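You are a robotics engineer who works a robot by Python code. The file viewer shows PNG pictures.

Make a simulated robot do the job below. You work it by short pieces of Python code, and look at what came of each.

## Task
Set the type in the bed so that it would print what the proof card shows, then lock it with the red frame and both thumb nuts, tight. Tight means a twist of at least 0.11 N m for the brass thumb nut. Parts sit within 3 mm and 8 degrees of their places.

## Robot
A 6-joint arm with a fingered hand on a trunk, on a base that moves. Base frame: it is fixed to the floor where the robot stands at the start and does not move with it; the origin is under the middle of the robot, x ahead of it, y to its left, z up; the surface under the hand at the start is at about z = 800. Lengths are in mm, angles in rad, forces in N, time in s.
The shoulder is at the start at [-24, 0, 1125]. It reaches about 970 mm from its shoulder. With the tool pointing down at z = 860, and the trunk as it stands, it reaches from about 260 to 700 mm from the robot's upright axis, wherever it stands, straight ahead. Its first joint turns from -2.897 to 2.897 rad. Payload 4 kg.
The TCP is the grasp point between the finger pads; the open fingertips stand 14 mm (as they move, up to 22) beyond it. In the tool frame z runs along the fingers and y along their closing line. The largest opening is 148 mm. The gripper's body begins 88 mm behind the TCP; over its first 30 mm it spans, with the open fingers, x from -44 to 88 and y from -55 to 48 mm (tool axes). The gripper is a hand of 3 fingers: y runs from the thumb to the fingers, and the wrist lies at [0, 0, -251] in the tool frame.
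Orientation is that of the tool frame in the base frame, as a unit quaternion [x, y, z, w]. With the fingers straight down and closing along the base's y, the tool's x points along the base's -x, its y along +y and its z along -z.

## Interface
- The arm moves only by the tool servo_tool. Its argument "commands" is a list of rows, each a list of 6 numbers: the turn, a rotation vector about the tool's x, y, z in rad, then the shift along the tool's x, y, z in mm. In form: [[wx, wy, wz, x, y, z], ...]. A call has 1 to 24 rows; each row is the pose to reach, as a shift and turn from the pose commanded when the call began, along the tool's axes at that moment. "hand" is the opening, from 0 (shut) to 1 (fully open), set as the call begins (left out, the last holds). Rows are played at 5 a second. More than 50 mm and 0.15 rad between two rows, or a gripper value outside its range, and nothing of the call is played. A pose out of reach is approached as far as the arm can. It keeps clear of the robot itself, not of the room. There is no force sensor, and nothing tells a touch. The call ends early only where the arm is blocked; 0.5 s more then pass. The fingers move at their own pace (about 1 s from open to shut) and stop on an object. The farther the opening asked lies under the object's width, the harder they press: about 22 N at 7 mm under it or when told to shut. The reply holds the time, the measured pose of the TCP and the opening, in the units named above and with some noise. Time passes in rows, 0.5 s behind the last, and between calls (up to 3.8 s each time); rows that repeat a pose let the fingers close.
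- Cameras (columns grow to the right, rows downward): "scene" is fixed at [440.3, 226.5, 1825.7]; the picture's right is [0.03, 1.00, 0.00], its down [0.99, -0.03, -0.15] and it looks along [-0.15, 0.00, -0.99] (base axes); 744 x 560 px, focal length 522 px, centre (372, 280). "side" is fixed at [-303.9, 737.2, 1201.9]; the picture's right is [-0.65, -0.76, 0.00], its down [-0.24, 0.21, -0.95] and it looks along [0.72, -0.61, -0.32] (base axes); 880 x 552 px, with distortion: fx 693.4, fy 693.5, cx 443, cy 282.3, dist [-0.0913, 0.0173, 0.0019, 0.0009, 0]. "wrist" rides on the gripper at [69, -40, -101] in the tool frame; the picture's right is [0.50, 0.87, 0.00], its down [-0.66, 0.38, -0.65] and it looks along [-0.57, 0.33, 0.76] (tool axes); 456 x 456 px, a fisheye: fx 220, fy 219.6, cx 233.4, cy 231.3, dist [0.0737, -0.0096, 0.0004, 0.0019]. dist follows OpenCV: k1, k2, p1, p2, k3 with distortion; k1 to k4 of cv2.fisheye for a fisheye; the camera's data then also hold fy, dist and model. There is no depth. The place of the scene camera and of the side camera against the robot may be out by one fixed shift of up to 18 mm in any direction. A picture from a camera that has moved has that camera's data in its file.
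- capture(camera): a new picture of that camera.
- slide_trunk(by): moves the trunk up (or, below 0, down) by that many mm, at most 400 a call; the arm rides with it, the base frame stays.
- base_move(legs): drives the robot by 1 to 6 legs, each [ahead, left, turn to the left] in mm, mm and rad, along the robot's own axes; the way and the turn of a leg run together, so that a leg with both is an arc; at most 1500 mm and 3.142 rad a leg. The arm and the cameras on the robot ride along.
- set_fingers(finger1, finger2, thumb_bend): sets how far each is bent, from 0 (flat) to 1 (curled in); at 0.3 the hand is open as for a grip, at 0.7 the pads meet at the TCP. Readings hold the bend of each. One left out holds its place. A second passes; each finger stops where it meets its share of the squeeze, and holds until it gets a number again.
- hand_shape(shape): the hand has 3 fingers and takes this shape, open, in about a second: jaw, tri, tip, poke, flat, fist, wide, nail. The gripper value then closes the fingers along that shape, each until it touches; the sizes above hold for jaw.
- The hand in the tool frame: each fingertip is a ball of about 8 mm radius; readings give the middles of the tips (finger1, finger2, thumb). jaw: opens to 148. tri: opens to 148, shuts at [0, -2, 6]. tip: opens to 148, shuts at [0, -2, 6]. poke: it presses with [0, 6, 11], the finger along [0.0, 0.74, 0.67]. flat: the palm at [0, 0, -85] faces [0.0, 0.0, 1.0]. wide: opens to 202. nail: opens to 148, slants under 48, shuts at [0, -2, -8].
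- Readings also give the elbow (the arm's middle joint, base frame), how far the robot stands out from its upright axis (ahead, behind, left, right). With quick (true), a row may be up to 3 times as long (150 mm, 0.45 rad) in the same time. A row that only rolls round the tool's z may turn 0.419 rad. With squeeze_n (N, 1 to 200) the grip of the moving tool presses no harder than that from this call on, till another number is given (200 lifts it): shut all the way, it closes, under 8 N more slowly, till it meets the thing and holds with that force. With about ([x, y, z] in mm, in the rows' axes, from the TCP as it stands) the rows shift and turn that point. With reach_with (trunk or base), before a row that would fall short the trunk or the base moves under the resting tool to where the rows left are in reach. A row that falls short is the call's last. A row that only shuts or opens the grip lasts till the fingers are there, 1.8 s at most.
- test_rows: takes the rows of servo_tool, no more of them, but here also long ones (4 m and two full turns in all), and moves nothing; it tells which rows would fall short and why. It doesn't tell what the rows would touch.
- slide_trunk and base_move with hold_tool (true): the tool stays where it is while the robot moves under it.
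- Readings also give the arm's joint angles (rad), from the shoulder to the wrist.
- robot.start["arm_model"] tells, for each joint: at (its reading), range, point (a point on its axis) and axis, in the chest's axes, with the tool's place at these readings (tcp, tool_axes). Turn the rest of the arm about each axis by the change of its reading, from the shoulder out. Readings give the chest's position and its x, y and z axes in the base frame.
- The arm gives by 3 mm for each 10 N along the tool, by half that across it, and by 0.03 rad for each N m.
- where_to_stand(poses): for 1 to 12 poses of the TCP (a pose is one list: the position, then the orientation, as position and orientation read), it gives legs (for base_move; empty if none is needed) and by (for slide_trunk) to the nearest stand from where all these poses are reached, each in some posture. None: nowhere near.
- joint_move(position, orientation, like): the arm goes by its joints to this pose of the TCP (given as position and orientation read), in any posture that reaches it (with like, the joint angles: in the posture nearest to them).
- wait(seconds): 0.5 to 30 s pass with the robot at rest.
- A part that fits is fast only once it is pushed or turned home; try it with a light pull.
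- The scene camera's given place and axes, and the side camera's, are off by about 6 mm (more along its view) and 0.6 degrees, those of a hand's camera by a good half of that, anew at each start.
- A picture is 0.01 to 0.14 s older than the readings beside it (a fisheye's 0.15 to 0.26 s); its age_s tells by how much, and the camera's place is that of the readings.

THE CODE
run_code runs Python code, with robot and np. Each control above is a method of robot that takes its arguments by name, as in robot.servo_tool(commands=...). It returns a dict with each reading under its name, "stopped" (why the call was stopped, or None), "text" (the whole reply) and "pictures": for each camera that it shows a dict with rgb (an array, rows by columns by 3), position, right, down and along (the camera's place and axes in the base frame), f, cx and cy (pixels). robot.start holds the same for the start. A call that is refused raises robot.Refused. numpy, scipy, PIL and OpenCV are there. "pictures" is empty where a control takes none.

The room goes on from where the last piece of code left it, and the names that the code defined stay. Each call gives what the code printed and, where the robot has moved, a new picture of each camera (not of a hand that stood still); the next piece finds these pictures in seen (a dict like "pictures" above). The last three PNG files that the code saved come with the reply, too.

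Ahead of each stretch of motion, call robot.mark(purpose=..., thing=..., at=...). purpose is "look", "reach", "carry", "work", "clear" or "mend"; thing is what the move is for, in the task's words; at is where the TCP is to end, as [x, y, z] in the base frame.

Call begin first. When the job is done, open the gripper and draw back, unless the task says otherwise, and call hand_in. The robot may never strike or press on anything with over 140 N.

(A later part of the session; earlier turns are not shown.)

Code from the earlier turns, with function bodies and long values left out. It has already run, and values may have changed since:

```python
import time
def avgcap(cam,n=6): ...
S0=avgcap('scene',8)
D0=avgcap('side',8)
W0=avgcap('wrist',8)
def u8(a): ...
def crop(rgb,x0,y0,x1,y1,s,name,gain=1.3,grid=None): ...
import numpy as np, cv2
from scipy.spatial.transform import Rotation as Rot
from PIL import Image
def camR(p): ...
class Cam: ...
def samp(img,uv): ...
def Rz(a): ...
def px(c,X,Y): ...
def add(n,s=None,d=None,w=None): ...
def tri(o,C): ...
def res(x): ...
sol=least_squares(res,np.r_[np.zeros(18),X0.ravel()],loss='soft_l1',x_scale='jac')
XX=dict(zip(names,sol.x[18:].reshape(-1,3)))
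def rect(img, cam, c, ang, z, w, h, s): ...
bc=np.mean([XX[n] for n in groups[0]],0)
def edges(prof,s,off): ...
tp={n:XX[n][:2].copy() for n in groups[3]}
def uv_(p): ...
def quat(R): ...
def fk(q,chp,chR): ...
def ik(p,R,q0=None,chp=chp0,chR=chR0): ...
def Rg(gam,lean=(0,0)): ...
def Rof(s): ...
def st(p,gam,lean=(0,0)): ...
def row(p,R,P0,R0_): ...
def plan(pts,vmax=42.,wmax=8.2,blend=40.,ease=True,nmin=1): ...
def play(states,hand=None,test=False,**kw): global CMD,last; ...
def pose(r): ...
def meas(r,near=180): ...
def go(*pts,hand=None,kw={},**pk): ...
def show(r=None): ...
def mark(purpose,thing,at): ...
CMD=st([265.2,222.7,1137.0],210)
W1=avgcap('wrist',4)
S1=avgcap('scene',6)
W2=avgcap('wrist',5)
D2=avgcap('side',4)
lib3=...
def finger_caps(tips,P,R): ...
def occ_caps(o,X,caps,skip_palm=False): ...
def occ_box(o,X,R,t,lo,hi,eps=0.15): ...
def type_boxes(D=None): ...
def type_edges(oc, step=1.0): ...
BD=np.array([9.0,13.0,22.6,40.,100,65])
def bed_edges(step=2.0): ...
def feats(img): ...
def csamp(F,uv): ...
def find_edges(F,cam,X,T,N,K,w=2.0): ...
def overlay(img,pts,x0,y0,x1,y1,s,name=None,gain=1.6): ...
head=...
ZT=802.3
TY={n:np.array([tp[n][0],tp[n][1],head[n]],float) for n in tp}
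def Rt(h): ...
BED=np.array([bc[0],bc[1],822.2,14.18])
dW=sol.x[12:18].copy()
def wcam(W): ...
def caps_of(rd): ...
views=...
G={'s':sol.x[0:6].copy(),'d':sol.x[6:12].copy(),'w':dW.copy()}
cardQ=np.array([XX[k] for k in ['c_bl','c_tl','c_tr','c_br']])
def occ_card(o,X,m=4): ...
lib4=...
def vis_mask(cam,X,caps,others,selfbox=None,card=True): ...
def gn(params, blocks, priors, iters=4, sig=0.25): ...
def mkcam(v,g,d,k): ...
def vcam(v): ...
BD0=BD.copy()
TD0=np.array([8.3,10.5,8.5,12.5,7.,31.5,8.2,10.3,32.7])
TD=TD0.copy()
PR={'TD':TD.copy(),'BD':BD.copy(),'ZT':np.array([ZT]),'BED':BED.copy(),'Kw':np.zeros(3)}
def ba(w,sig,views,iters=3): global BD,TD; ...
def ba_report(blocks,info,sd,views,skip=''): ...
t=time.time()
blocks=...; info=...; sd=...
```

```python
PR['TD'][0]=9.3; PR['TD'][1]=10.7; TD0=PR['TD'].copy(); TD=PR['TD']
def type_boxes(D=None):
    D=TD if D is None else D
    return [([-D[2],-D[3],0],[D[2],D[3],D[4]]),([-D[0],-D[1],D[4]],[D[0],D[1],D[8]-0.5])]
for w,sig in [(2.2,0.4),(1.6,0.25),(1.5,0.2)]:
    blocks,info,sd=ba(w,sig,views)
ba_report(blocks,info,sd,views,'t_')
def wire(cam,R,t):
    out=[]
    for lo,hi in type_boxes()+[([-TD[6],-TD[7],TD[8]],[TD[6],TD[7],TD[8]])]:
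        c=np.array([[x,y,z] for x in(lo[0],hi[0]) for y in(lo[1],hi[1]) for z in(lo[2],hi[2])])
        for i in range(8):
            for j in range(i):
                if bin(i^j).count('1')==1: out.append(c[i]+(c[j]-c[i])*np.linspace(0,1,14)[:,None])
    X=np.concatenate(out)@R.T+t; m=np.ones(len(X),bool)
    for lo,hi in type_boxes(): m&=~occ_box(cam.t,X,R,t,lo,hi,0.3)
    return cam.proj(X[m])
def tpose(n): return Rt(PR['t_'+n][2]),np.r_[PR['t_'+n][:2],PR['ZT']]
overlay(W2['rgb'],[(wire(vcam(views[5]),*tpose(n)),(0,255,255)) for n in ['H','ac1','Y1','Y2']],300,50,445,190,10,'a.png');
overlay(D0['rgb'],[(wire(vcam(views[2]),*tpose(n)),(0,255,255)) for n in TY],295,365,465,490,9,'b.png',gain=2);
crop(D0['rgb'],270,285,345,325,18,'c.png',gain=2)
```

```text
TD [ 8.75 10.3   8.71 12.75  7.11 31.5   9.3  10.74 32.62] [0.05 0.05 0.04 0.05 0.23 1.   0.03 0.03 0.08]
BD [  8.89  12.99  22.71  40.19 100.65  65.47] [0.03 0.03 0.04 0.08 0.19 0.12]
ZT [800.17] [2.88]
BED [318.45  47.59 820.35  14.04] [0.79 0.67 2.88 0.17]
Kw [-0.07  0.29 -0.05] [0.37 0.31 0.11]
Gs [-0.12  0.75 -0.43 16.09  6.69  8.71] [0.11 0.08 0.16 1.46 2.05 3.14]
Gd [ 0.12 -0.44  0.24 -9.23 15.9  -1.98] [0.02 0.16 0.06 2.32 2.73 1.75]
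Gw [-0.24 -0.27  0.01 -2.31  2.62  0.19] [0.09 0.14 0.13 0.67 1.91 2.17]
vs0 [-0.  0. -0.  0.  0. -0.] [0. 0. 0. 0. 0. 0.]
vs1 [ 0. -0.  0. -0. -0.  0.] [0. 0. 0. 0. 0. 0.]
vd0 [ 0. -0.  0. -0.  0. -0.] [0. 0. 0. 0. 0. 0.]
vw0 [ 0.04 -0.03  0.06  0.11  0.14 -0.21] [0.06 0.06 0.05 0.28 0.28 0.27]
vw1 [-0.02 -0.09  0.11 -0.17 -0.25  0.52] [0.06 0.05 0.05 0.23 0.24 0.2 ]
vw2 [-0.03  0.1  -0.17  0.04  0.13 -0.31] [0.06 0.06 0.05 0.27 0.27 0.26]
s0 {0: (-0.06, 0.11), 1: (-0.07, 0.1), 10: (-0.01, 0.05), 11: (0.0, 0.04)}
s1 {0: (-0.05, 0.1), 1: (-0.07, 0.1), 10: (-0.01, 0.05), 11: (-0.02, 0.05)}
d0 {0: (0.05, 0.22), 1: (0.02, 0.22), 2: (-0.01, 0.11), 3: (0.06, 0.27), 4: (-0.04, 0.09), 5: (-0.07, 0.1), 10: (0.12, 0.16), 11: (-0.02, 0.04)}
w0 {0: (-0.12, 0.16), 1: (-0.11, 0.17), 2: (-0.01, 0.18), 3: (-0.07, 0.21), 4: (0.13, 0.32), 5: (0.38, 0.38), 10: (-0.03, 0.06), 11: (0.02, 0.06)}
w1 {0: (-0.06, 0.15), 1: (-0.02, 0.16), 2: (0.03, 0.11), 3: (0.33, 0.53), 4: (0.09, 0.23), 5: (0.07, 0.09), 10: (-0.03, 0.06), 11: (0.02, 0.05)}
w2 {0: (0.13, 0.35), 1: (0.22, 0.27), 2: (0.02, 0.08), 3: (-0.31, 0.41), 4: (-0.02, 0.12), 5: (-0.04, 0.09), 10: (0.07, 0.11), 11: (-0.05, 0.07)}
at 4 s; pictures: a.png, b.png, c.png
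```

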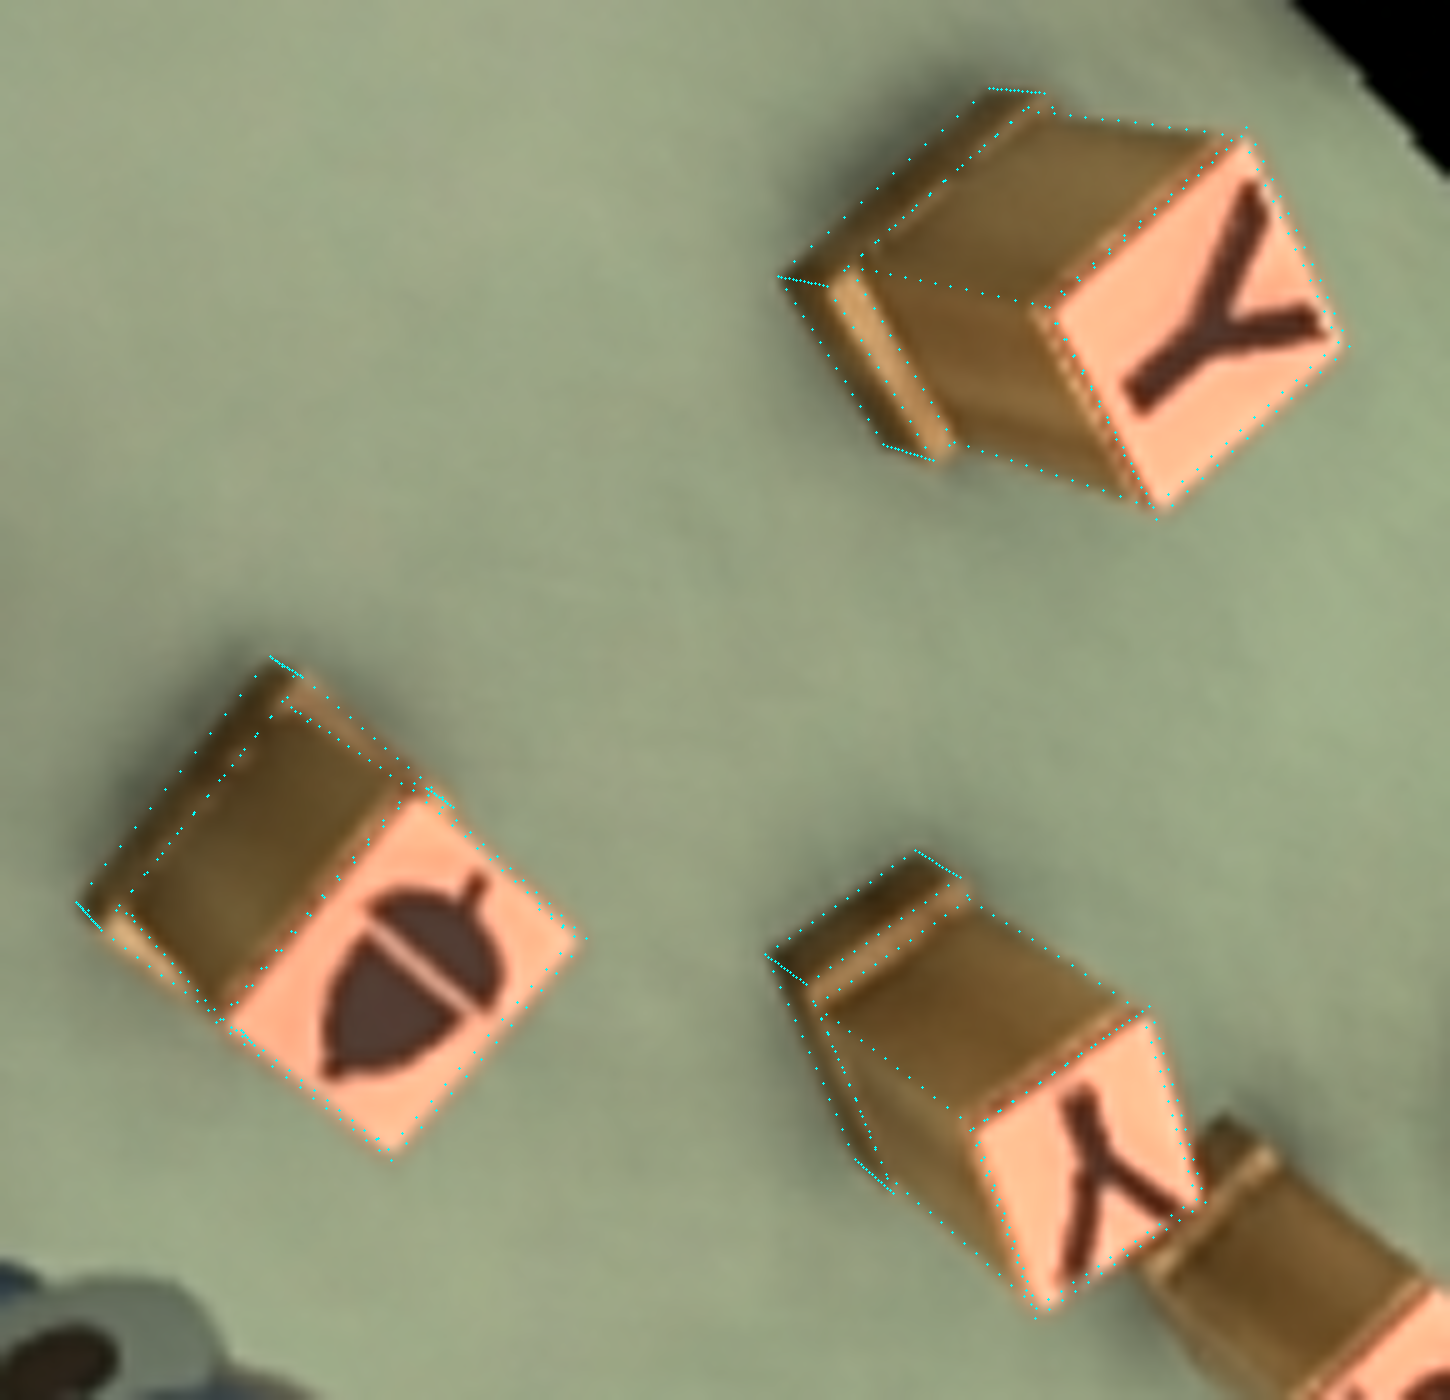

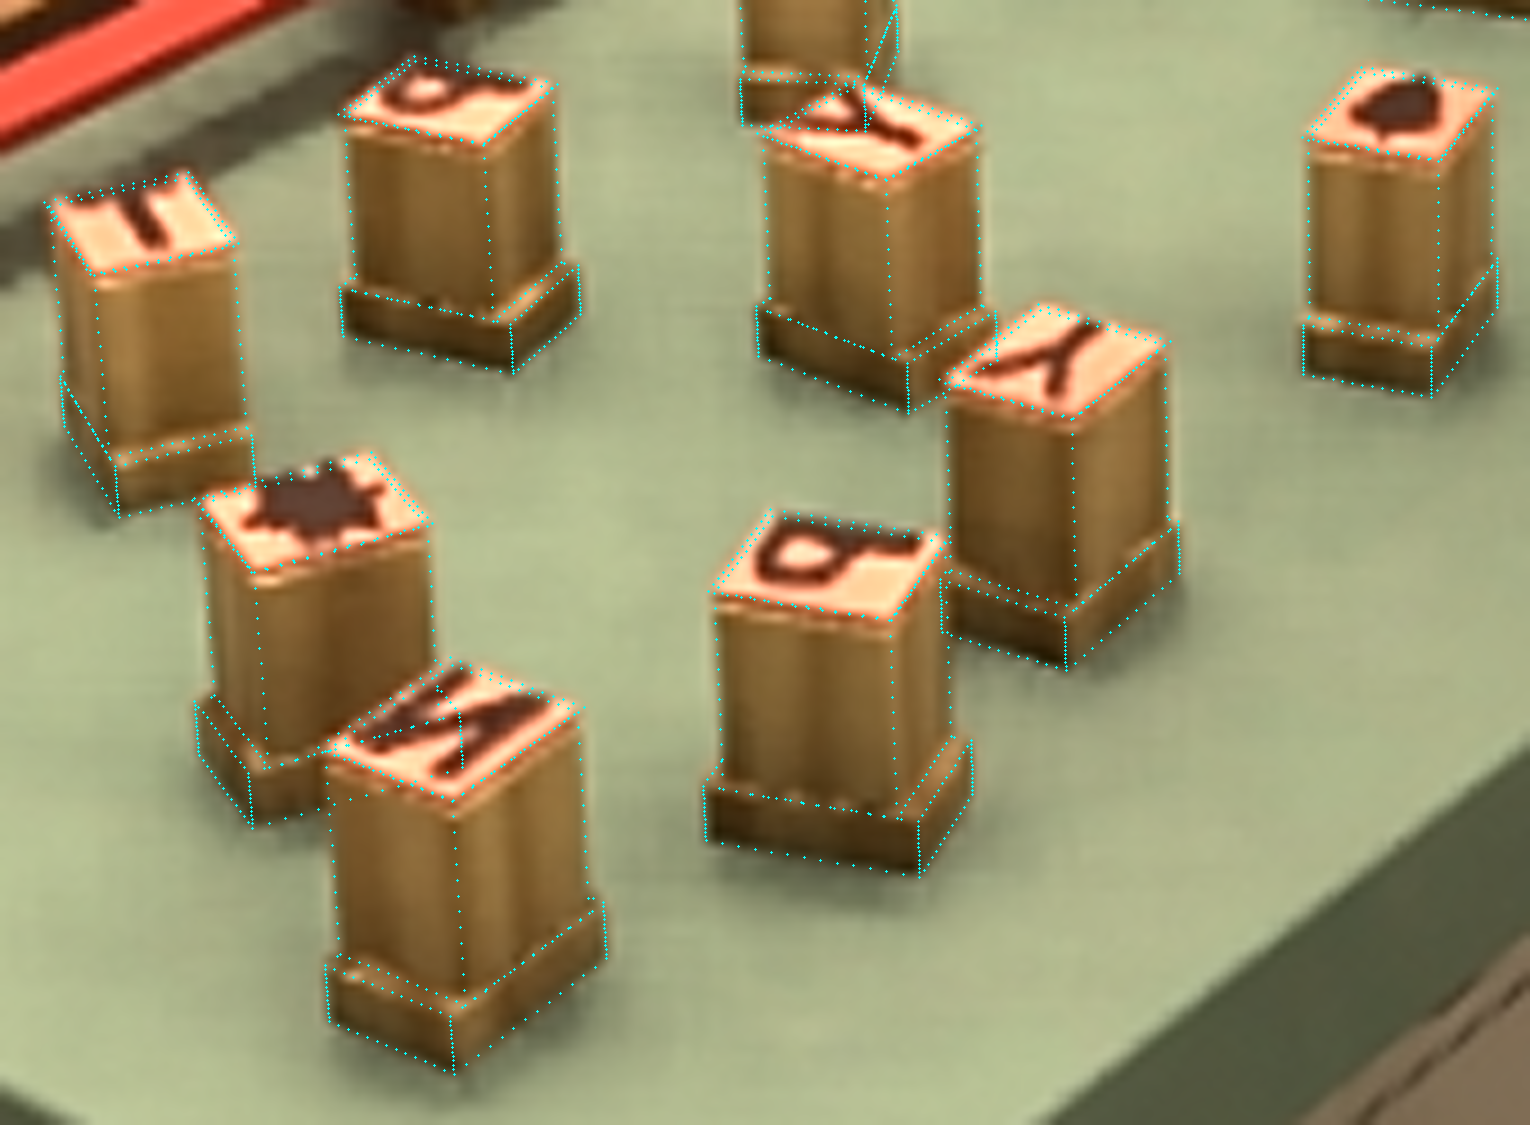

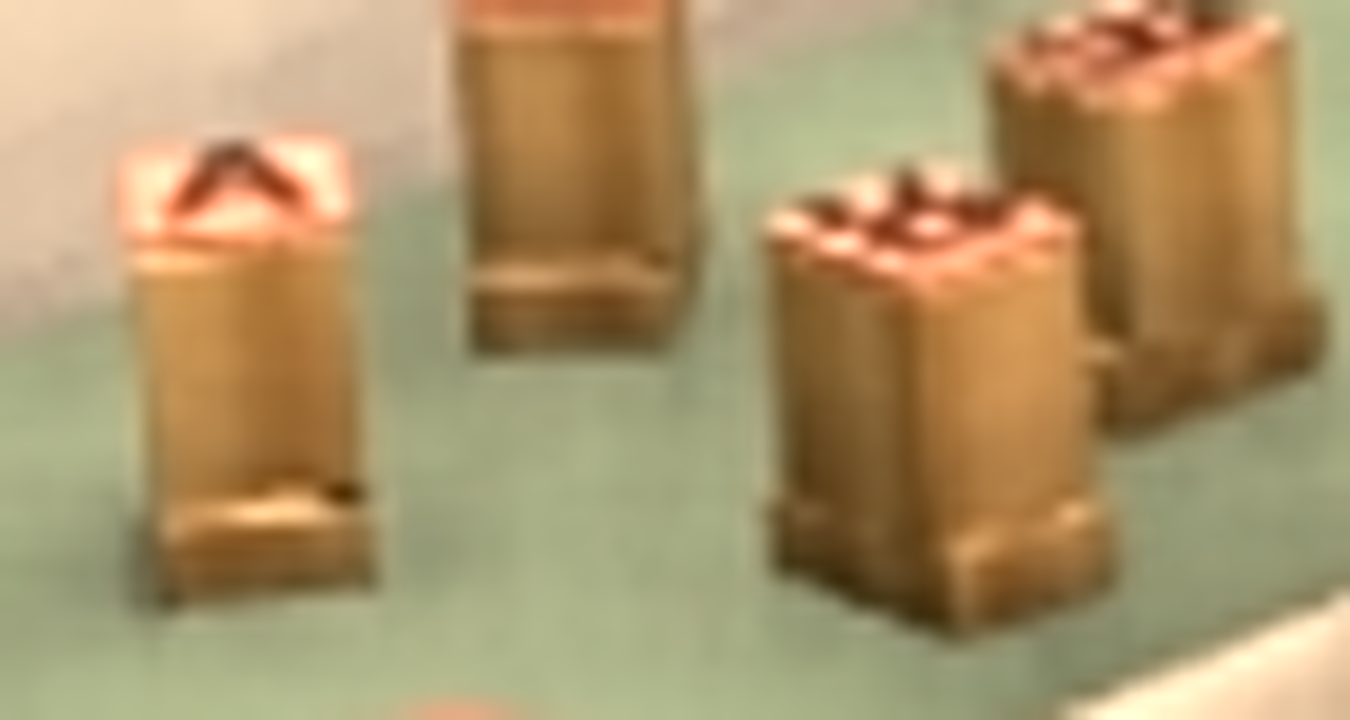

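```python
def face(v,n,s=12,dz=0.6,gain=1.6):
    p=PR['t_'+n]; return u8(gain*rect(v['img'],vcam(v),p,np.radians(p[2]-90),PR['ZT'][0]+TD[8]+dz,26,28,s))
tiles=[face(views[5],'H'),face(views[4],'H'),face(views[4],'N'),face(views[2],'N'),face(views[4],'leaf'),face(views[2],'leaf'),face(views[5],'ac1'),face(views[5],'M'),face(views[1],'S'),face(views[1],'leaf')]
# card glyphs from the wrist and side pictures
Image.fromarray(np.vstack([np.hstack(tiles[:5]),np.hstack(tiles[5:])])).save('a.png')
g=face(views[5],'H',20).astype(float)[...,0]
for cols in [(150,185),(335,370),(230,290)]: print(cols,edges(g[:,cols[0]:cols[1]].mean(1),20,14))
im=rect(W2['rgb'],vcam(views[5]),PR['BED'],np.radians(PR['BED'][3]-90),PR['BED'][2],210,140,6); Image.fromarray(u8(im*2.5)).save('b.png')
print((vcam(views[5]).t-PR['BED'][:3])@Rt(PR['BED'][3]))
crop(W1['rgb'],140,265,280,340,10,'c.png')
```

```text
(150, 185) [-10.39  -8.1    8.41]
(335, 370) [-11.92  -8.39   8.72]
(230, 290) [-10.42  -1.7    1.19  10.19]
[-224.99 -100.25  154.95]
at 4 s; pictures: a.png, b.png, c.png
```

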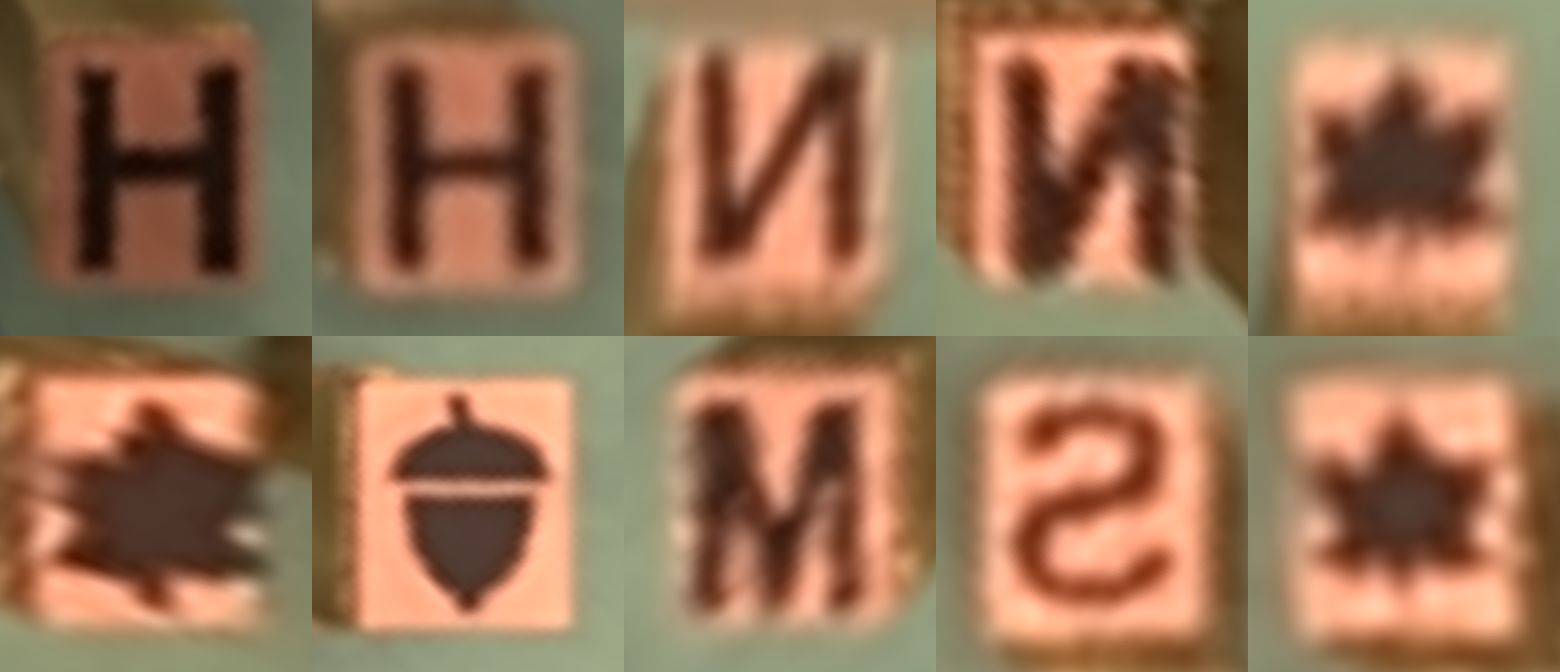

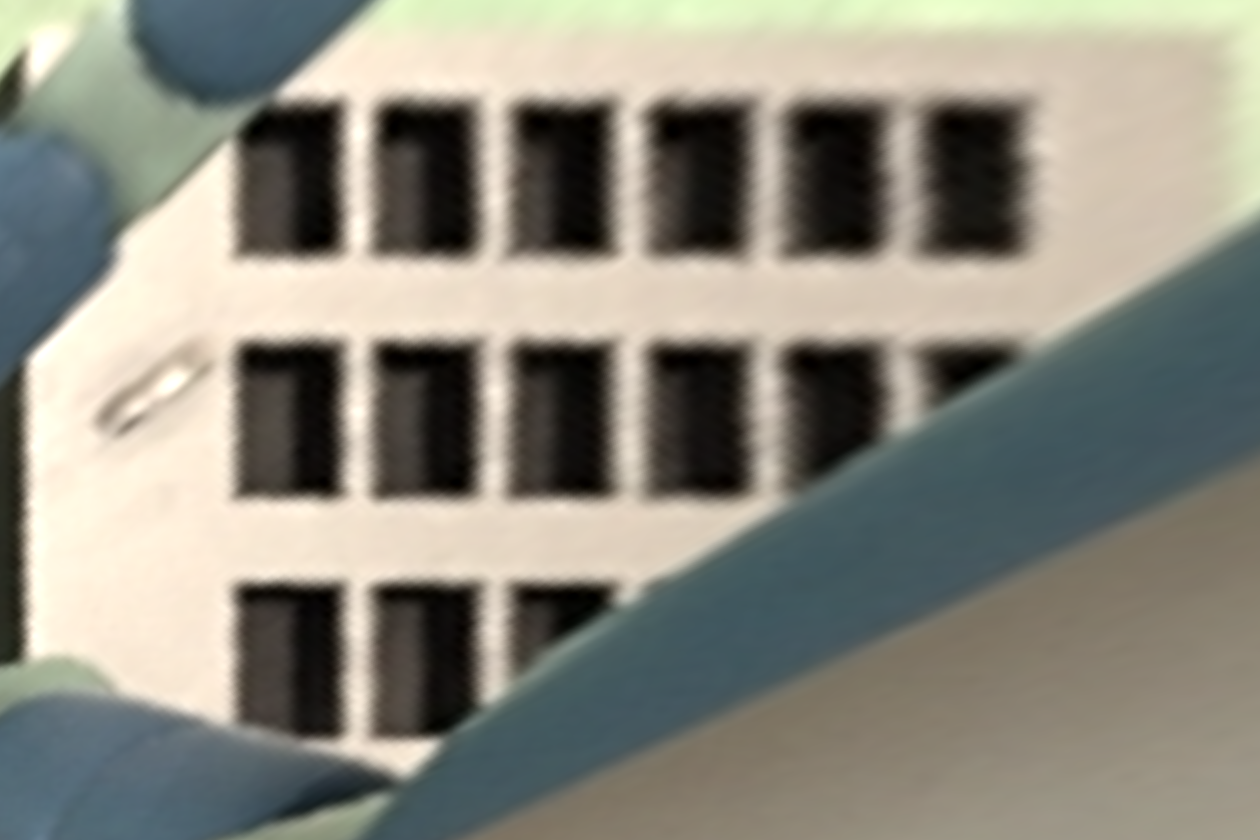

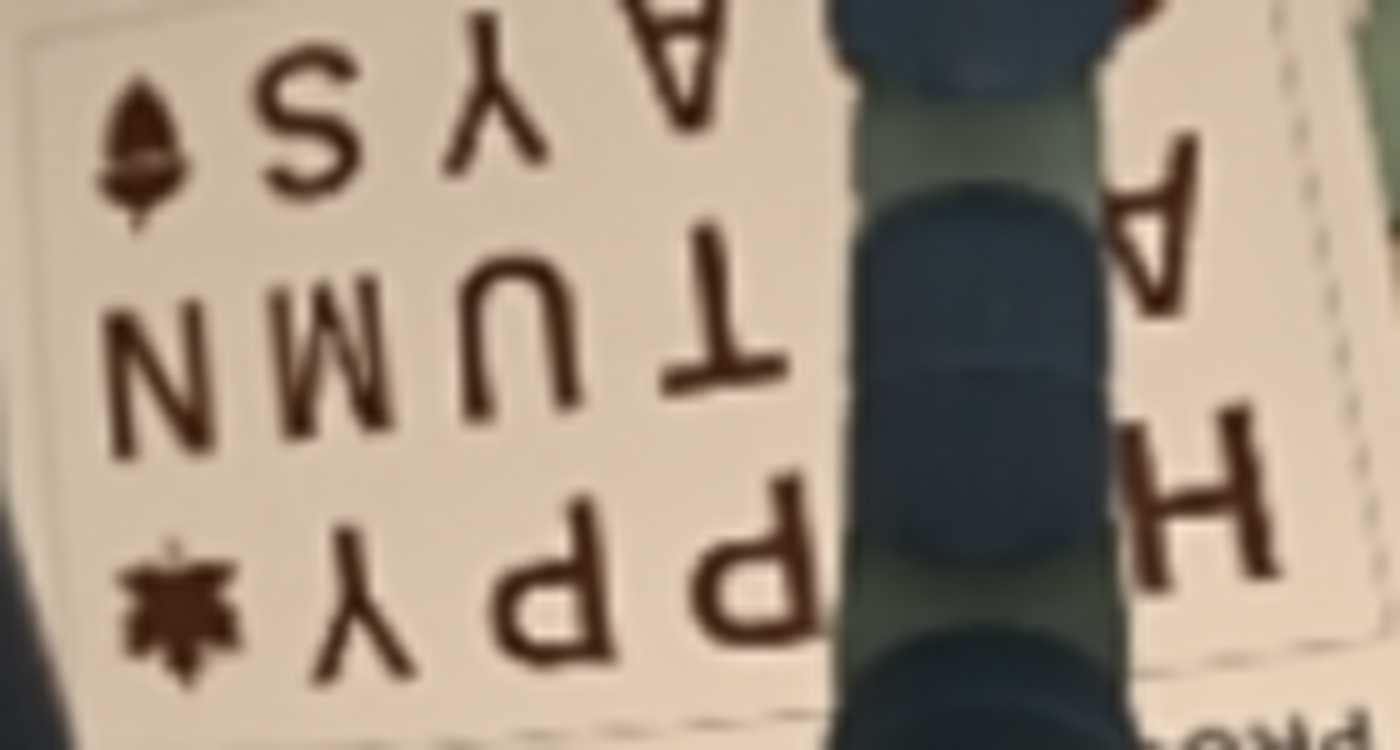

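```python
def sph(cam,c,r):
    d=c-cam.t; L=np.linalg.norm(d); d/=L; a=np.cross(d,[0.3,0.2,1]); a/=np.linalg.norm(a); b=np.cross(d,a); t=np.linspace(0,6.283,60)[:,None]
    return cam.proj(c-d*r*r/L+(a*np.cos(t)+b*np.sin(t))*r*np.sqrt(1-r*r/L/L))
Rtc=Rot.from_rotvec(np.radians([-36.89,-21.32,57.33])).as_matrix(); ttc=np.array([68.7,-38.85,-100.8])
def tool_from_cam(W):
    c=Cam(W); R=c.R@Rtc.T; return c.t-R@ttc,R
P,R=pose(W2['rd']); print(P,tool_from_cam(W2)[0])
tips=[np.array([26.2*np.cos(a),26.2*np.sin(a),6]) for a in np.radians([30,150,270])]
P,R=tool_from_cam(W2)
overlay(W2['rgb'],[(sph(vcam(views[5]),P+R@t,8),(0,255,255)) for t in tips],160,160,320,290,8,'a.png',gain=2.2);
overlay(D2['rgb'],[(sph(vcam(views[2]),P+R@t,8),(0,255,255)) for t in tips],455,290,565,370,12,'b.png',gain=2.2);
P,R=tool_from_cam(W0); tips=[np.array([82*np.cos(a),82*np.sin(a),6]) for a in np.radians([30,150,270])]
overlay(D0['rgb'],[(sph(vcam(views[2]),P+R@t,8),(0,255,255)) for t in tips],385,70,550,130,9,'c.png',gain=1.8);
```

```text
[234.1 203.6 873.1] [234.06 203.88 872.87]
at 4 s; pictures: a.png, b.png, c.png
```

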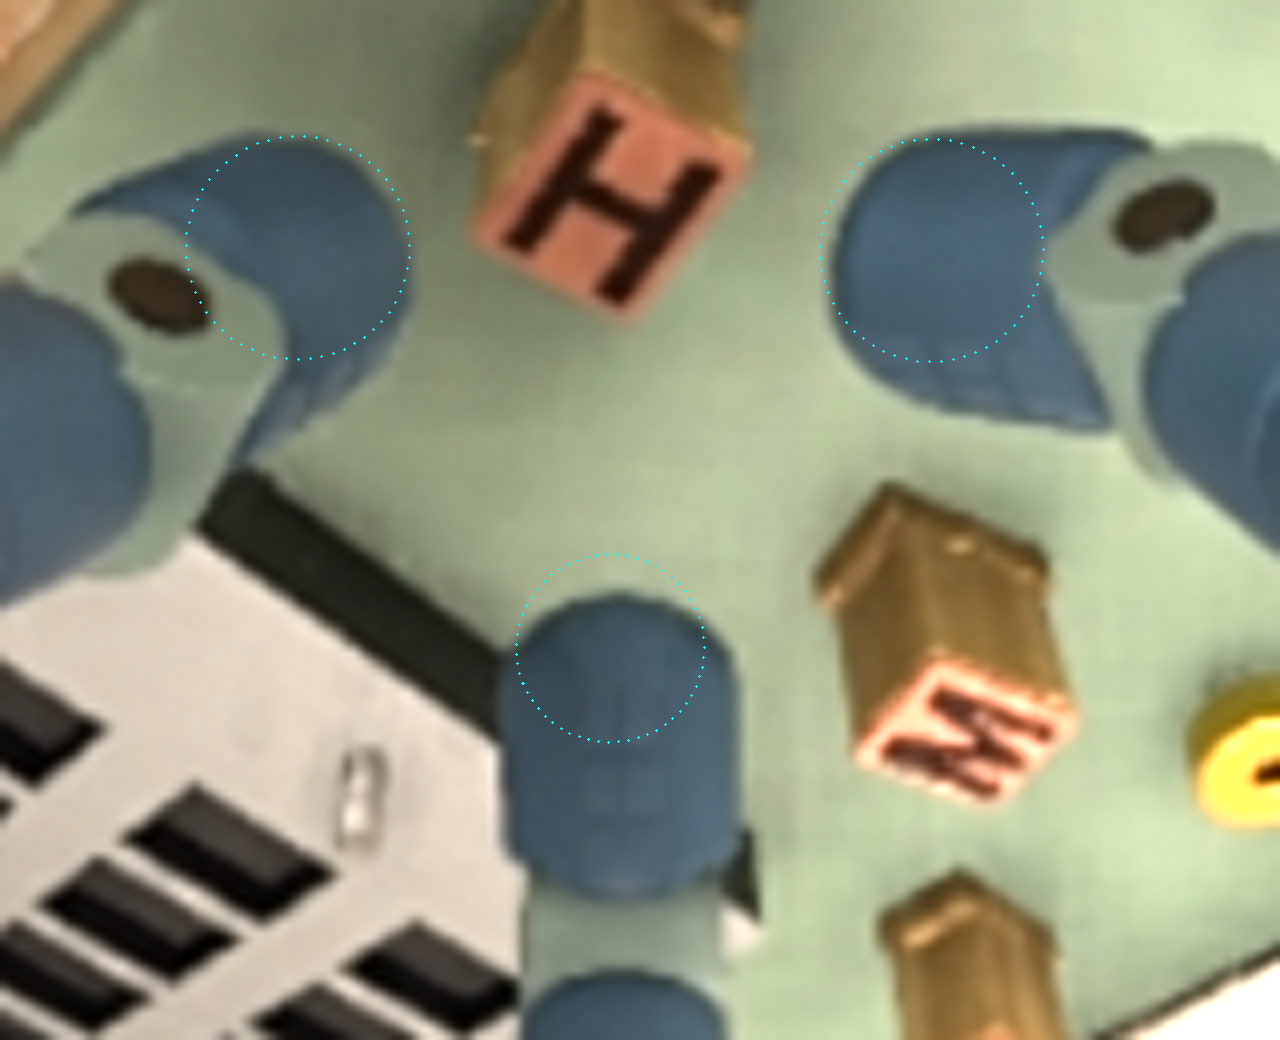

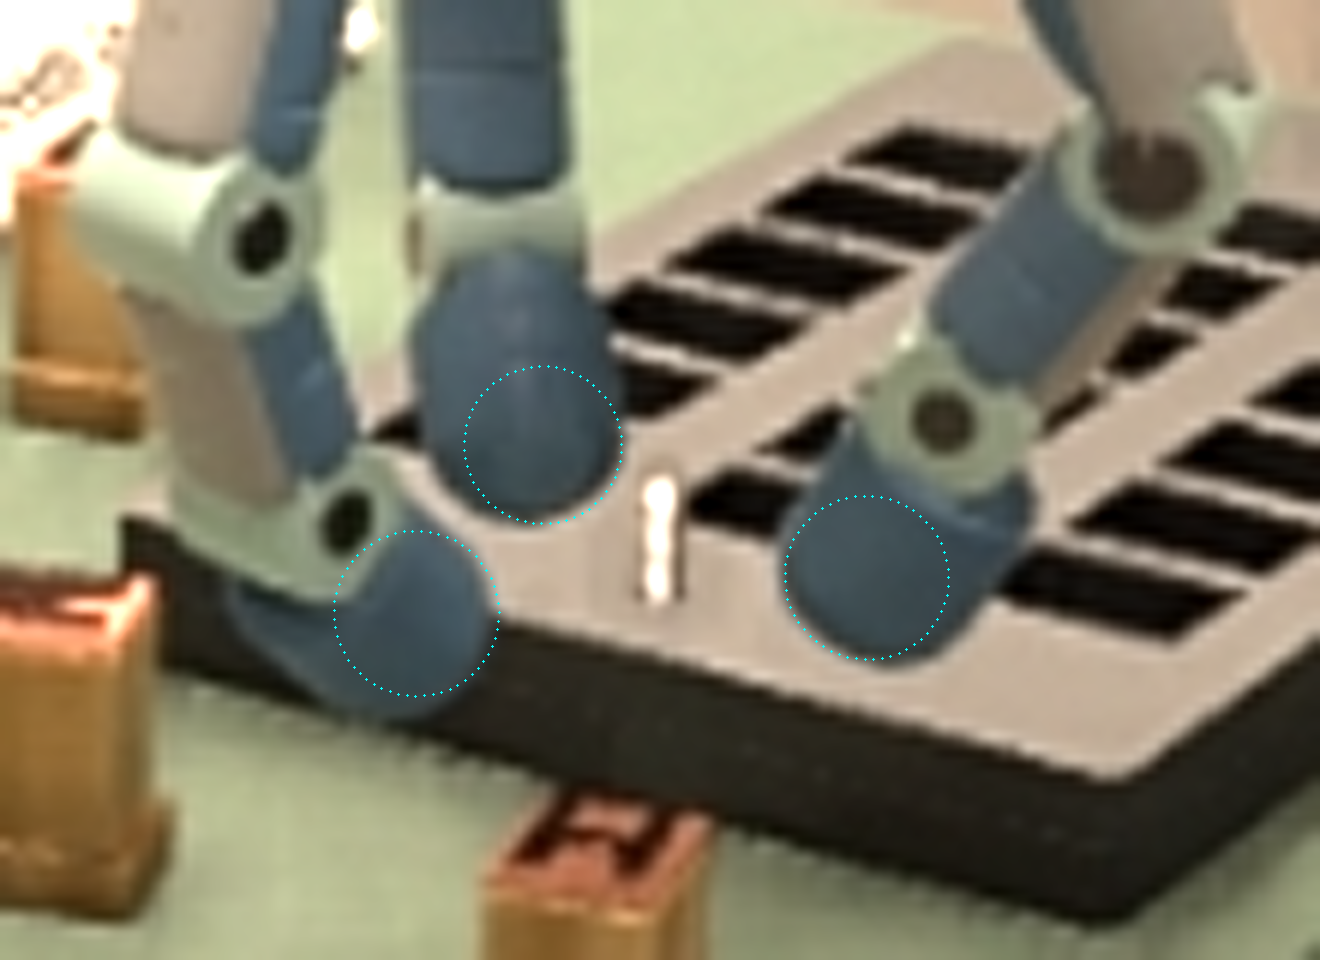

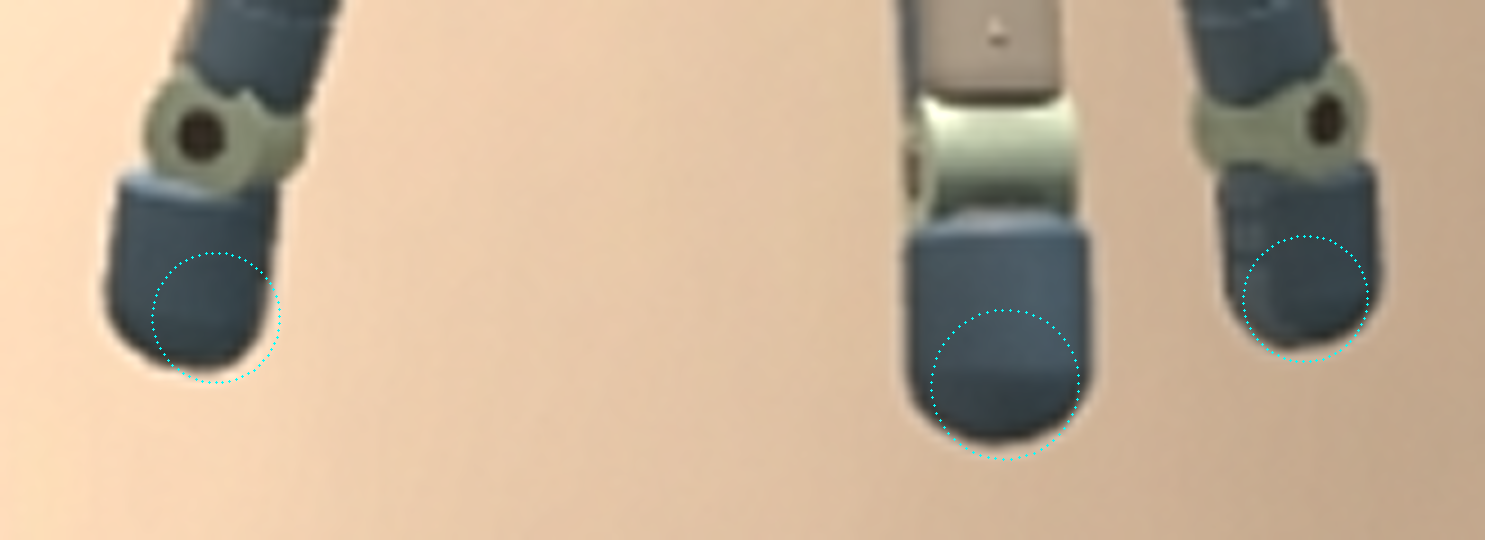

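```python
tgt=st([234.1-0.4,201.5+0.1,833-0.6],148.6)
mark('reach','type H',tgt)
r=go(tgt,vmax=20); show()
W3=avgcap('wrist',4); W3['rd']=r; D3=avgcap('side',3)
print(tool_from_cam(W3)[0], meas(dict(position=tool_from_cam(W3)[0],orientation=quat(tool_from_cam(W3)[1])),150)-CMD)
crop(W3['rgb'],150,130,330,300,7,'a.png',gain=2); crop(D3['rgb'],450,300,570,410,9,'b.png',gain=2)
```

```text
t 4.8 cmd [233.7 201.6 832.4 148.6   0.    0. ] meas-cmd [-0.2  -0.1   0.9   0.06  0.06  0.1 ] gap 36.3 tips [[22.1, 13.7, 6.2], [-23.0, 12.9, 5.8], [0.5, -26.0, 6.0]] q [-0.656, 0.466, 0.0, 2.41, -0.464, 0.178, 0.611] chest [-54.4, 0.2, 1129.8]
[233.04 201.38 833.74] [-0.66 -0.22  1.34 -0.09 -0.    0.05]
at 5 s; pictures: scene, wrist, side, a.png, b.png
```

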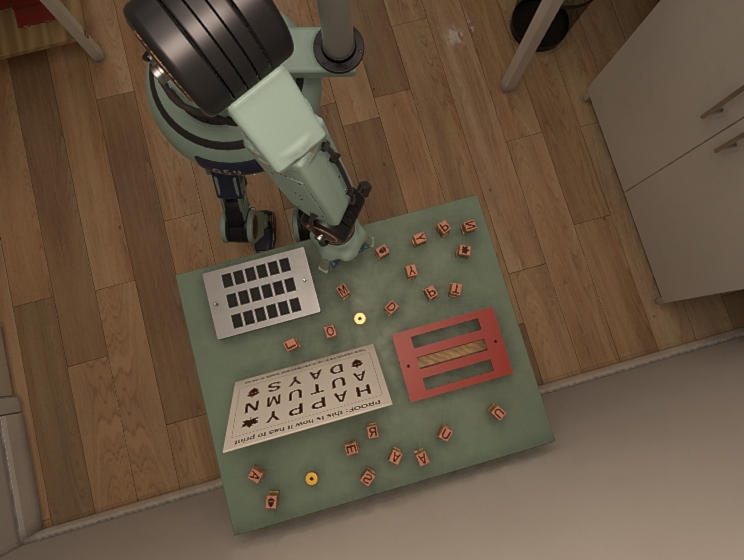

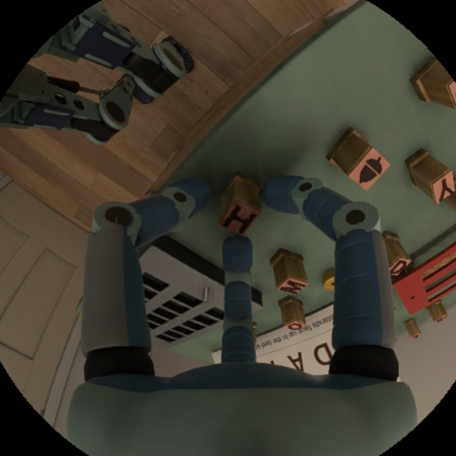

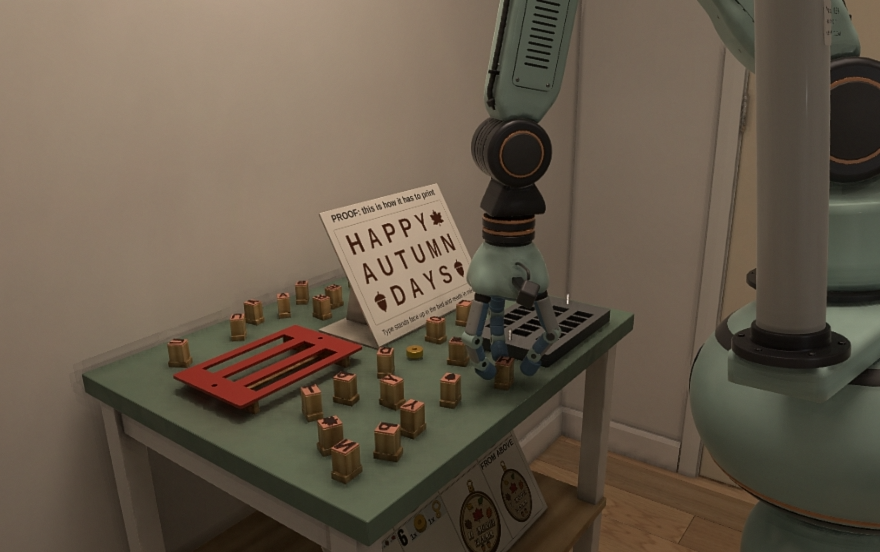

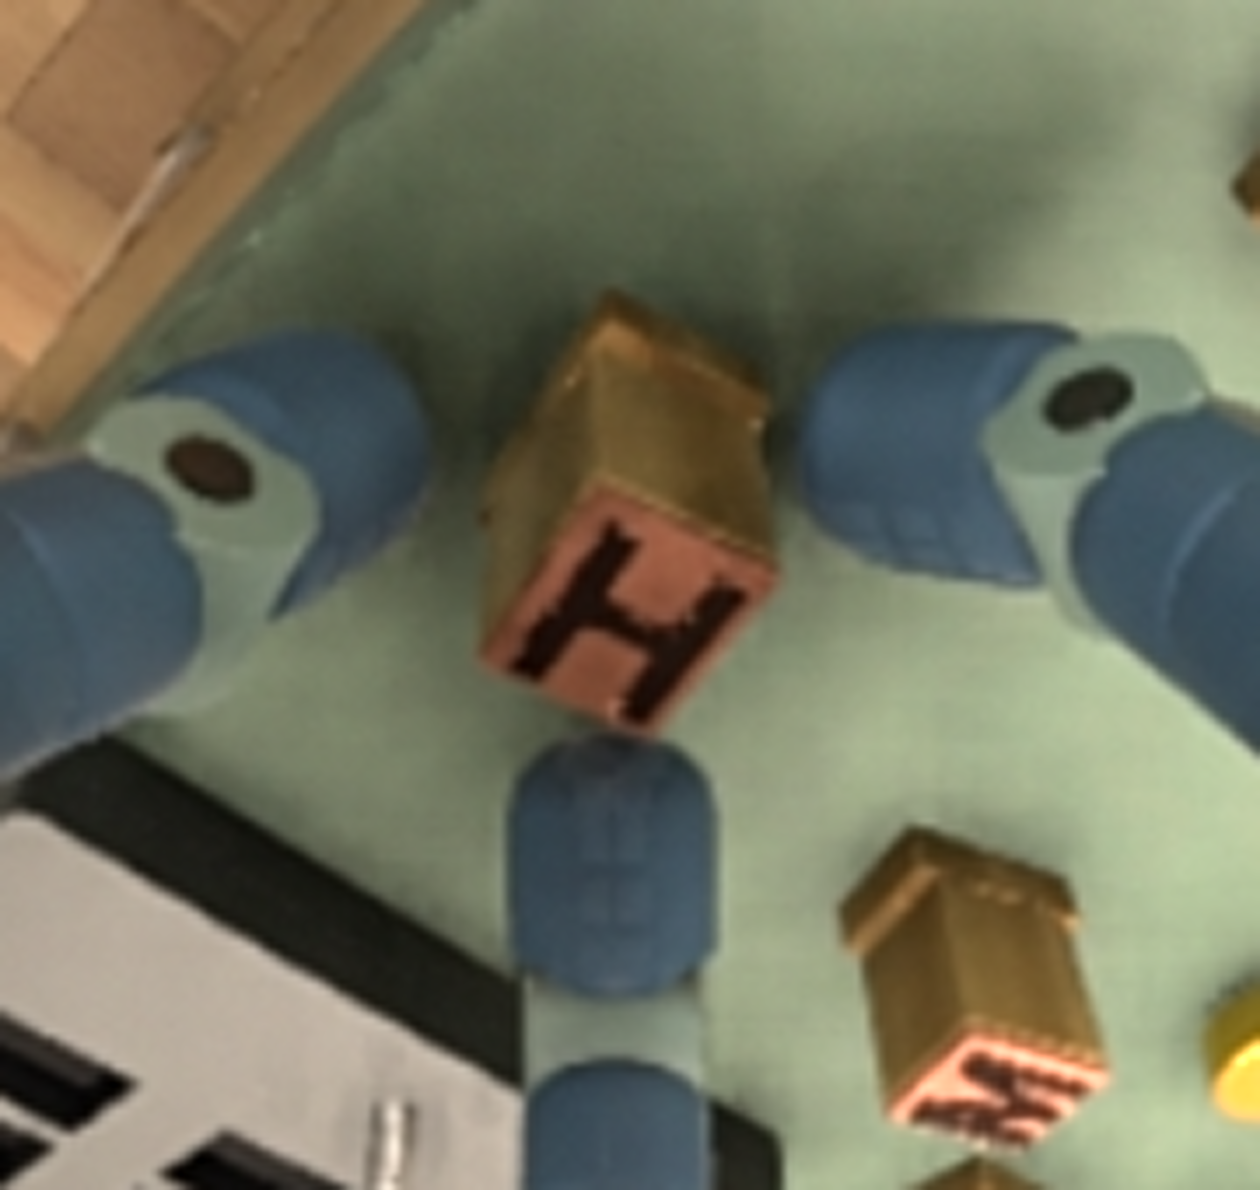

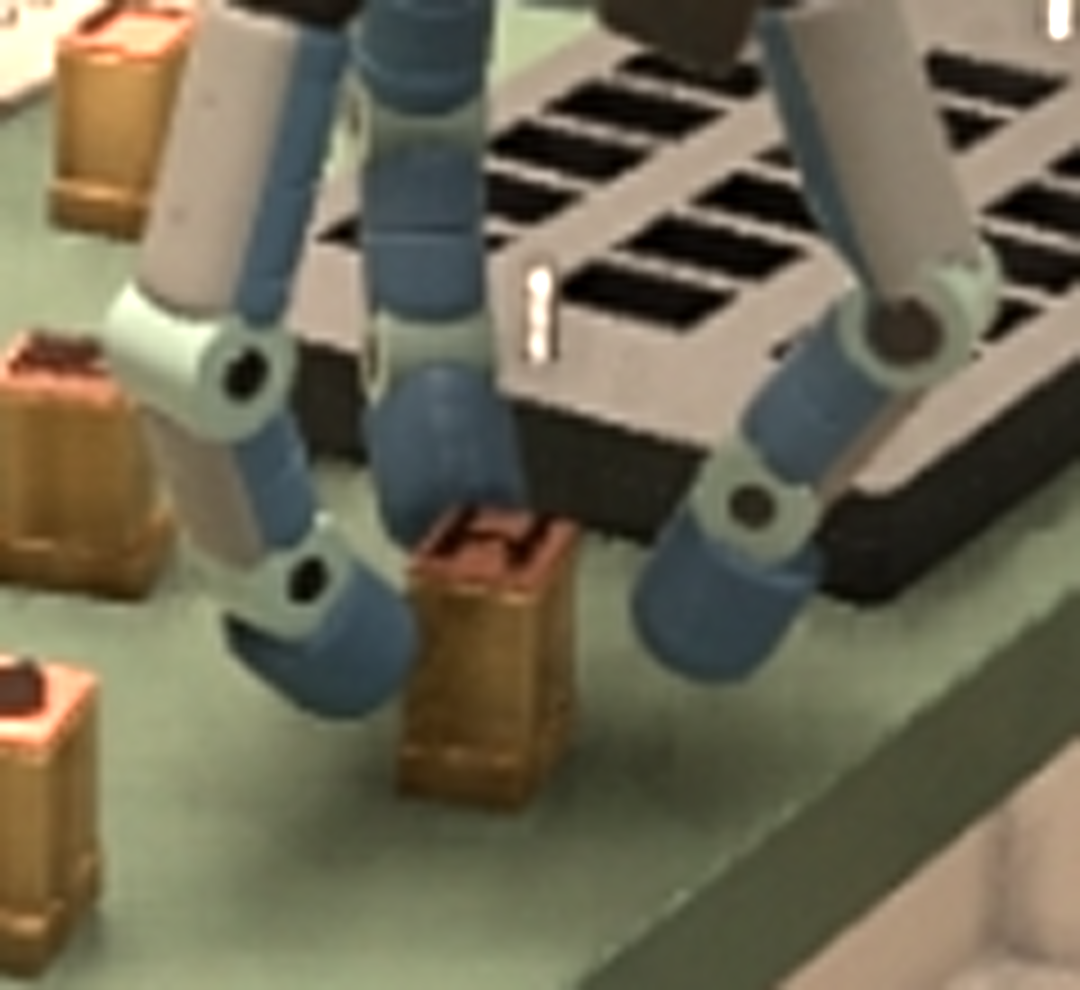

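```python
def addview(n,W,rd,**kw):
    v=dict(n=n,img=W['rgb'],c0=Cam(W),g='w',caps=finger_caps(rd['fingertips'],*tool_from_cam(W))[:6],F=feats(W['rgb']),**kw); views.append(v); PR['v'+n]=np.zeros(6); return v
addview('w3',W3,W3['rd'])
for w,sig in [(2.2,0.4),(1.6,0.25),(1.5,0.2)]:
    blocks,info,sd=ba(w,sig,views)
ba_report(blocks,info,sd,views,'t_')
lib5=r'''
def toolcam(W):
    c=Cam(W,Rtc,ttc).mod(PR['Gw']); k=PR['Kw']; c.cx+=k[0]; c.cy+=k[1]; c.f*=1+k[2]/100; c.fy*=1+k[2]/100; return c
def fit_type(F,cam,R,t,caps,sdr=(0.1,0.1,0.1),sdt=(3,3,3),sched=((3,0.8),(2.2,0.4),(1.6,0.25),(1.5,0.2)),others=(),kinds=None,R_p=None,t_p=None):
    Rp=R if R_p is None else R_p; tp_=t if t_p is None else t_p
    pv=np.array([0,0,20.])
    def ps(x): Q=Rp@Rot.from_rotvec(x[:3]).as_matrix(); return Q,tp_+Rp@(pv+x[3:])-Q@pv
    p={'x':np.r_[Rot.from_matrix(Rp.T@R).as_rotvec(),Rp.T@(t+R@pv-tp_)-pv]}
    for w,sig in sched:
        R,t=ps(p['x']); A,T,N,K=type_edges((cam.t-t)@R,0.7); M=A@TD; X=M@R.T+t
        m=vis_mask(cam,X,caps,others,(R,t),card=False)
        if kinds is not None: m&=np.isin(K,kinds)
        M,T,N,K,X=M[m],T[m],N[m],K[m],X[m]; e,nn,pk,ok=find_edges(F,cam,X,T@R.T,N@R.T,K,w); M,e,nn,K=M[ok],e[ok],nn[ok],K[ok]
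        def fn(x):
            Q,s=ps(x); return ((cam.proj(M@Q.T+s)-e)*nn).sum(1)
        sd=gn(p,[(['x'],fn,0.15*np.where(K==3,0.3,1))],[('x',0,list(sdr)+list(sdt))],3,sig)
    r=fn(p['x']); R,t=ps(p['x'])
    return R,t,dict(e=e,K=K,r=r,sd=sd['x'],x=p['x'],mad=float(np.median(np.abs(r))),n=len(r))
def tipcaps(rd,shrink=1.5): return [(a,b,r-shrink) for a,b,r in finger_caps(rd['fingertips'],np.zeros(3),np.eye(3))[:6]]
def inhand_str(R,t):
    top=t+R@np.array([0,0,27.5]); z=R[:,2]
    return 'grip pt %s foot %s tilt(x,y) %s yaw %.2f'%(top,t,np.degrees(z[:2]),np.degrees(np.arctan2(R[1,1],R[0,1])))
'''
open('lib5.py','w').write(lib5); exec(lib5)
P,R=tool_from_cam(W3); Rw,tw=tpose('H'); Rh,th=R.T@Rw,R.T@(tw-P)
print('map',inhand_str(Rh,th))
Ra,ta,inf=fit_type(feats(W3['rgb']),toolcam(W3),Rh,th,tipcaps(W3['rd'])); print('free fit',inhand_str(Ra,ta),inf['mad'],inf['n'],inf['sd'])
mark('reach','type H',CMD)
r=play([CMD],hand=0,squeeze_n=7); show(); print(r['bend'])
W4=avgcap('wrist',4); W4['rd']=r; D4=avgcap('side',3)
Rb,tb,inf=fit_type(feats(W4['rgb']),toolcam(W4),Ra,ta,tipcaps(r)); print('closed',inhand_str(Rb,tb),inf['mad'],inf['n'],inf['sd'])
overlay(W4['rgb'],[(inf['e'],(0,255,255)),(wire(toolcam(W4),Rb,tb),(255,255,0))],190,150,290,270,10,'a.png',gain=2.2); crop(D4['rgb'],450,300,570,410,9,'b.png',gain=2)
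```

```text
TD [ 8.72 10.31  8.71 12.78  7.09 31.5   9.21 10.61 32.55] [0.04 0.04 0.04 0.04 0.22 1.   0.03 0.03 0.07]
BD [  8.86  12.96  22.66  40.1  100.46  65.32] [0.02 0.03 0.04 0.07 0.16 0.1 ]
ZT [801.06] [2.86]
BED [317.48  47.76 821.19  14.03] [0.74 0.61 2.85 0.17]
Kw [-0.01  0.16 -0.08] [0.34 0.28 0.09]
Gs [-0.13  0.72 -0.41 16.45  5.57 10.26] [0.11 0.08 0.16 1.43 2.03 3.06]
Gd [ 0.11 -0.43  0.24 -8.66 15.36 -0.96] [0.02 0.16 0.05 2.27 2.71 1.57]
Gw [-0.19 -0.27  0.07 -2.27  2.24 -0.09] [0.08 0.13 0.13 0.6  1.9  2.16]
vs0 [-0.  0. -0.  0.  0. -0.] [0. 0. 0. 0. 0. 0.]
vs1 [ 0. -0.  0. -0. -0.  0.] [0. 0. 0. 0. 0. 0.]
vd0 [ 0. -0.  0. -0.  0. -0.] [0. 0. 0. 0. 0. 0.]
vw0 [ 0.04 -0.01  0.03  0.17  0.1  -0.11] [0.06 0.05 0.05 0.28 0.28 0.27]
vw1 [-0.03 -0.11  0.06 -0.31 -0.17  0.4 ] [0.05 0.05 0.05 0.22 0.23 0.19]
vw2 [-0.06  0.09 -0.23 -0.44  0.46 -0.58] [0.05 0.05 0.05 0.2  0.2  0.19]
vw3 [ 0.03  0.01  0.14  0.56 -0.37  0.28] [0.05 0.05 0.05 0.21 0.22 0.21]
s0 {0: (-0.11, 0.14), 1: (-0.12, 0.13), 10: (-0.02, 0.05), 11: (0.0, 0.04)}
s1 {0: (-0.1, 0.12), 1: (-0.12, 0.13), 10: (-0.01, 0.05), 11: (-0.02, 0.05)}
d0 {0: (0.0, 0.22), 1: (-0.01, 0.22), 2: (-0.0, 0.1), 3: (0.14, 0.27), 4: (-0.03, 0.09), 5: (-0.02, 0.09), 10: (0.11, 0.15), 11: (-0.02, 0.04)}
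w0 {0: (-0.15, 0.16), 1: (-0.15, 0.18), 2: (-0.01, 0.18), 3: (-0.02, 0.22), 4: (0.13, 0.28), 5: (0.43, 0.43), 10: (-0.04, 0.06), 11: (0.03, 0.06)}
w1 {0: (-0.11, 0.16), 1: (-0.07, 0.17), 2: (0.04, 0.11), 3: (0.38, 0.49), 4: (0.09, 0.24), 5: (0.1, 0.12), 10: (-0.03, 0.06), 11: (0.03, 0.06)}
w2 {0: (0.05, 0.26), 1: (0.17, 0.24), 2: (0.02, 0.08), 3: (-0.25, 0.34), 4: (0.01, 0.12), 5: (0.06, 0.1), 10: (0.07, 0.11), 11: (-0.05, 0.06)}
w3 {0: (0.23, 0.37), 1: (0.28, 0.34), 2: (-0.03, 0.1), 3: (-0.36, 0.47), 4: (-0.02, 0.09), 5: (-0.01, 0.06), 10: (0.08, 0.11), 11: (-0.03, 0.05)}
map grip pt [-0.26  2.45  5.18] foot [-0.27  2.47 32.68] tilt(x,y) [ 0.02 -0.05] yaw 0.27
free fit grip pt [-1.49  2.59  6.01] foot [-1.25  2.32 33.51] tilt(x,y) [-0.5   0.56] yaw 0.75 0.21743479571239904 215 [0.   0.   0.01 0.11 0.16 0.28]
t 6.3 cmd [233.7 201.6 832.4 148.6   0.    0. ] meas-cmd [-0.4  -0.1   0.5   0.06  0.06  0.1 ] gap 18.1 tips [[15.6, 7.7, 6.1], [-16.2, 7.8, 6.5], [0.0, -15.3, 5.4]] q [-0.656, 0.468, 0.0, 2.41, -0.469, 0.176, 0.616] chest [-54.5, 0.3, 1129.8]
[0.65, 0.65, 0.66]
closed grip pt [-2.74  2.51  6.54] foot [-2.2   1.51 34.01] tilt(x,y) [-1.11  2.09] yaw 0.01 0.1280067212455483 90 [0.01 0.   0.01 0.17 0.25 0.47]
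at 6 s; pictures: scene, wrist, side, a.png, b.png
```

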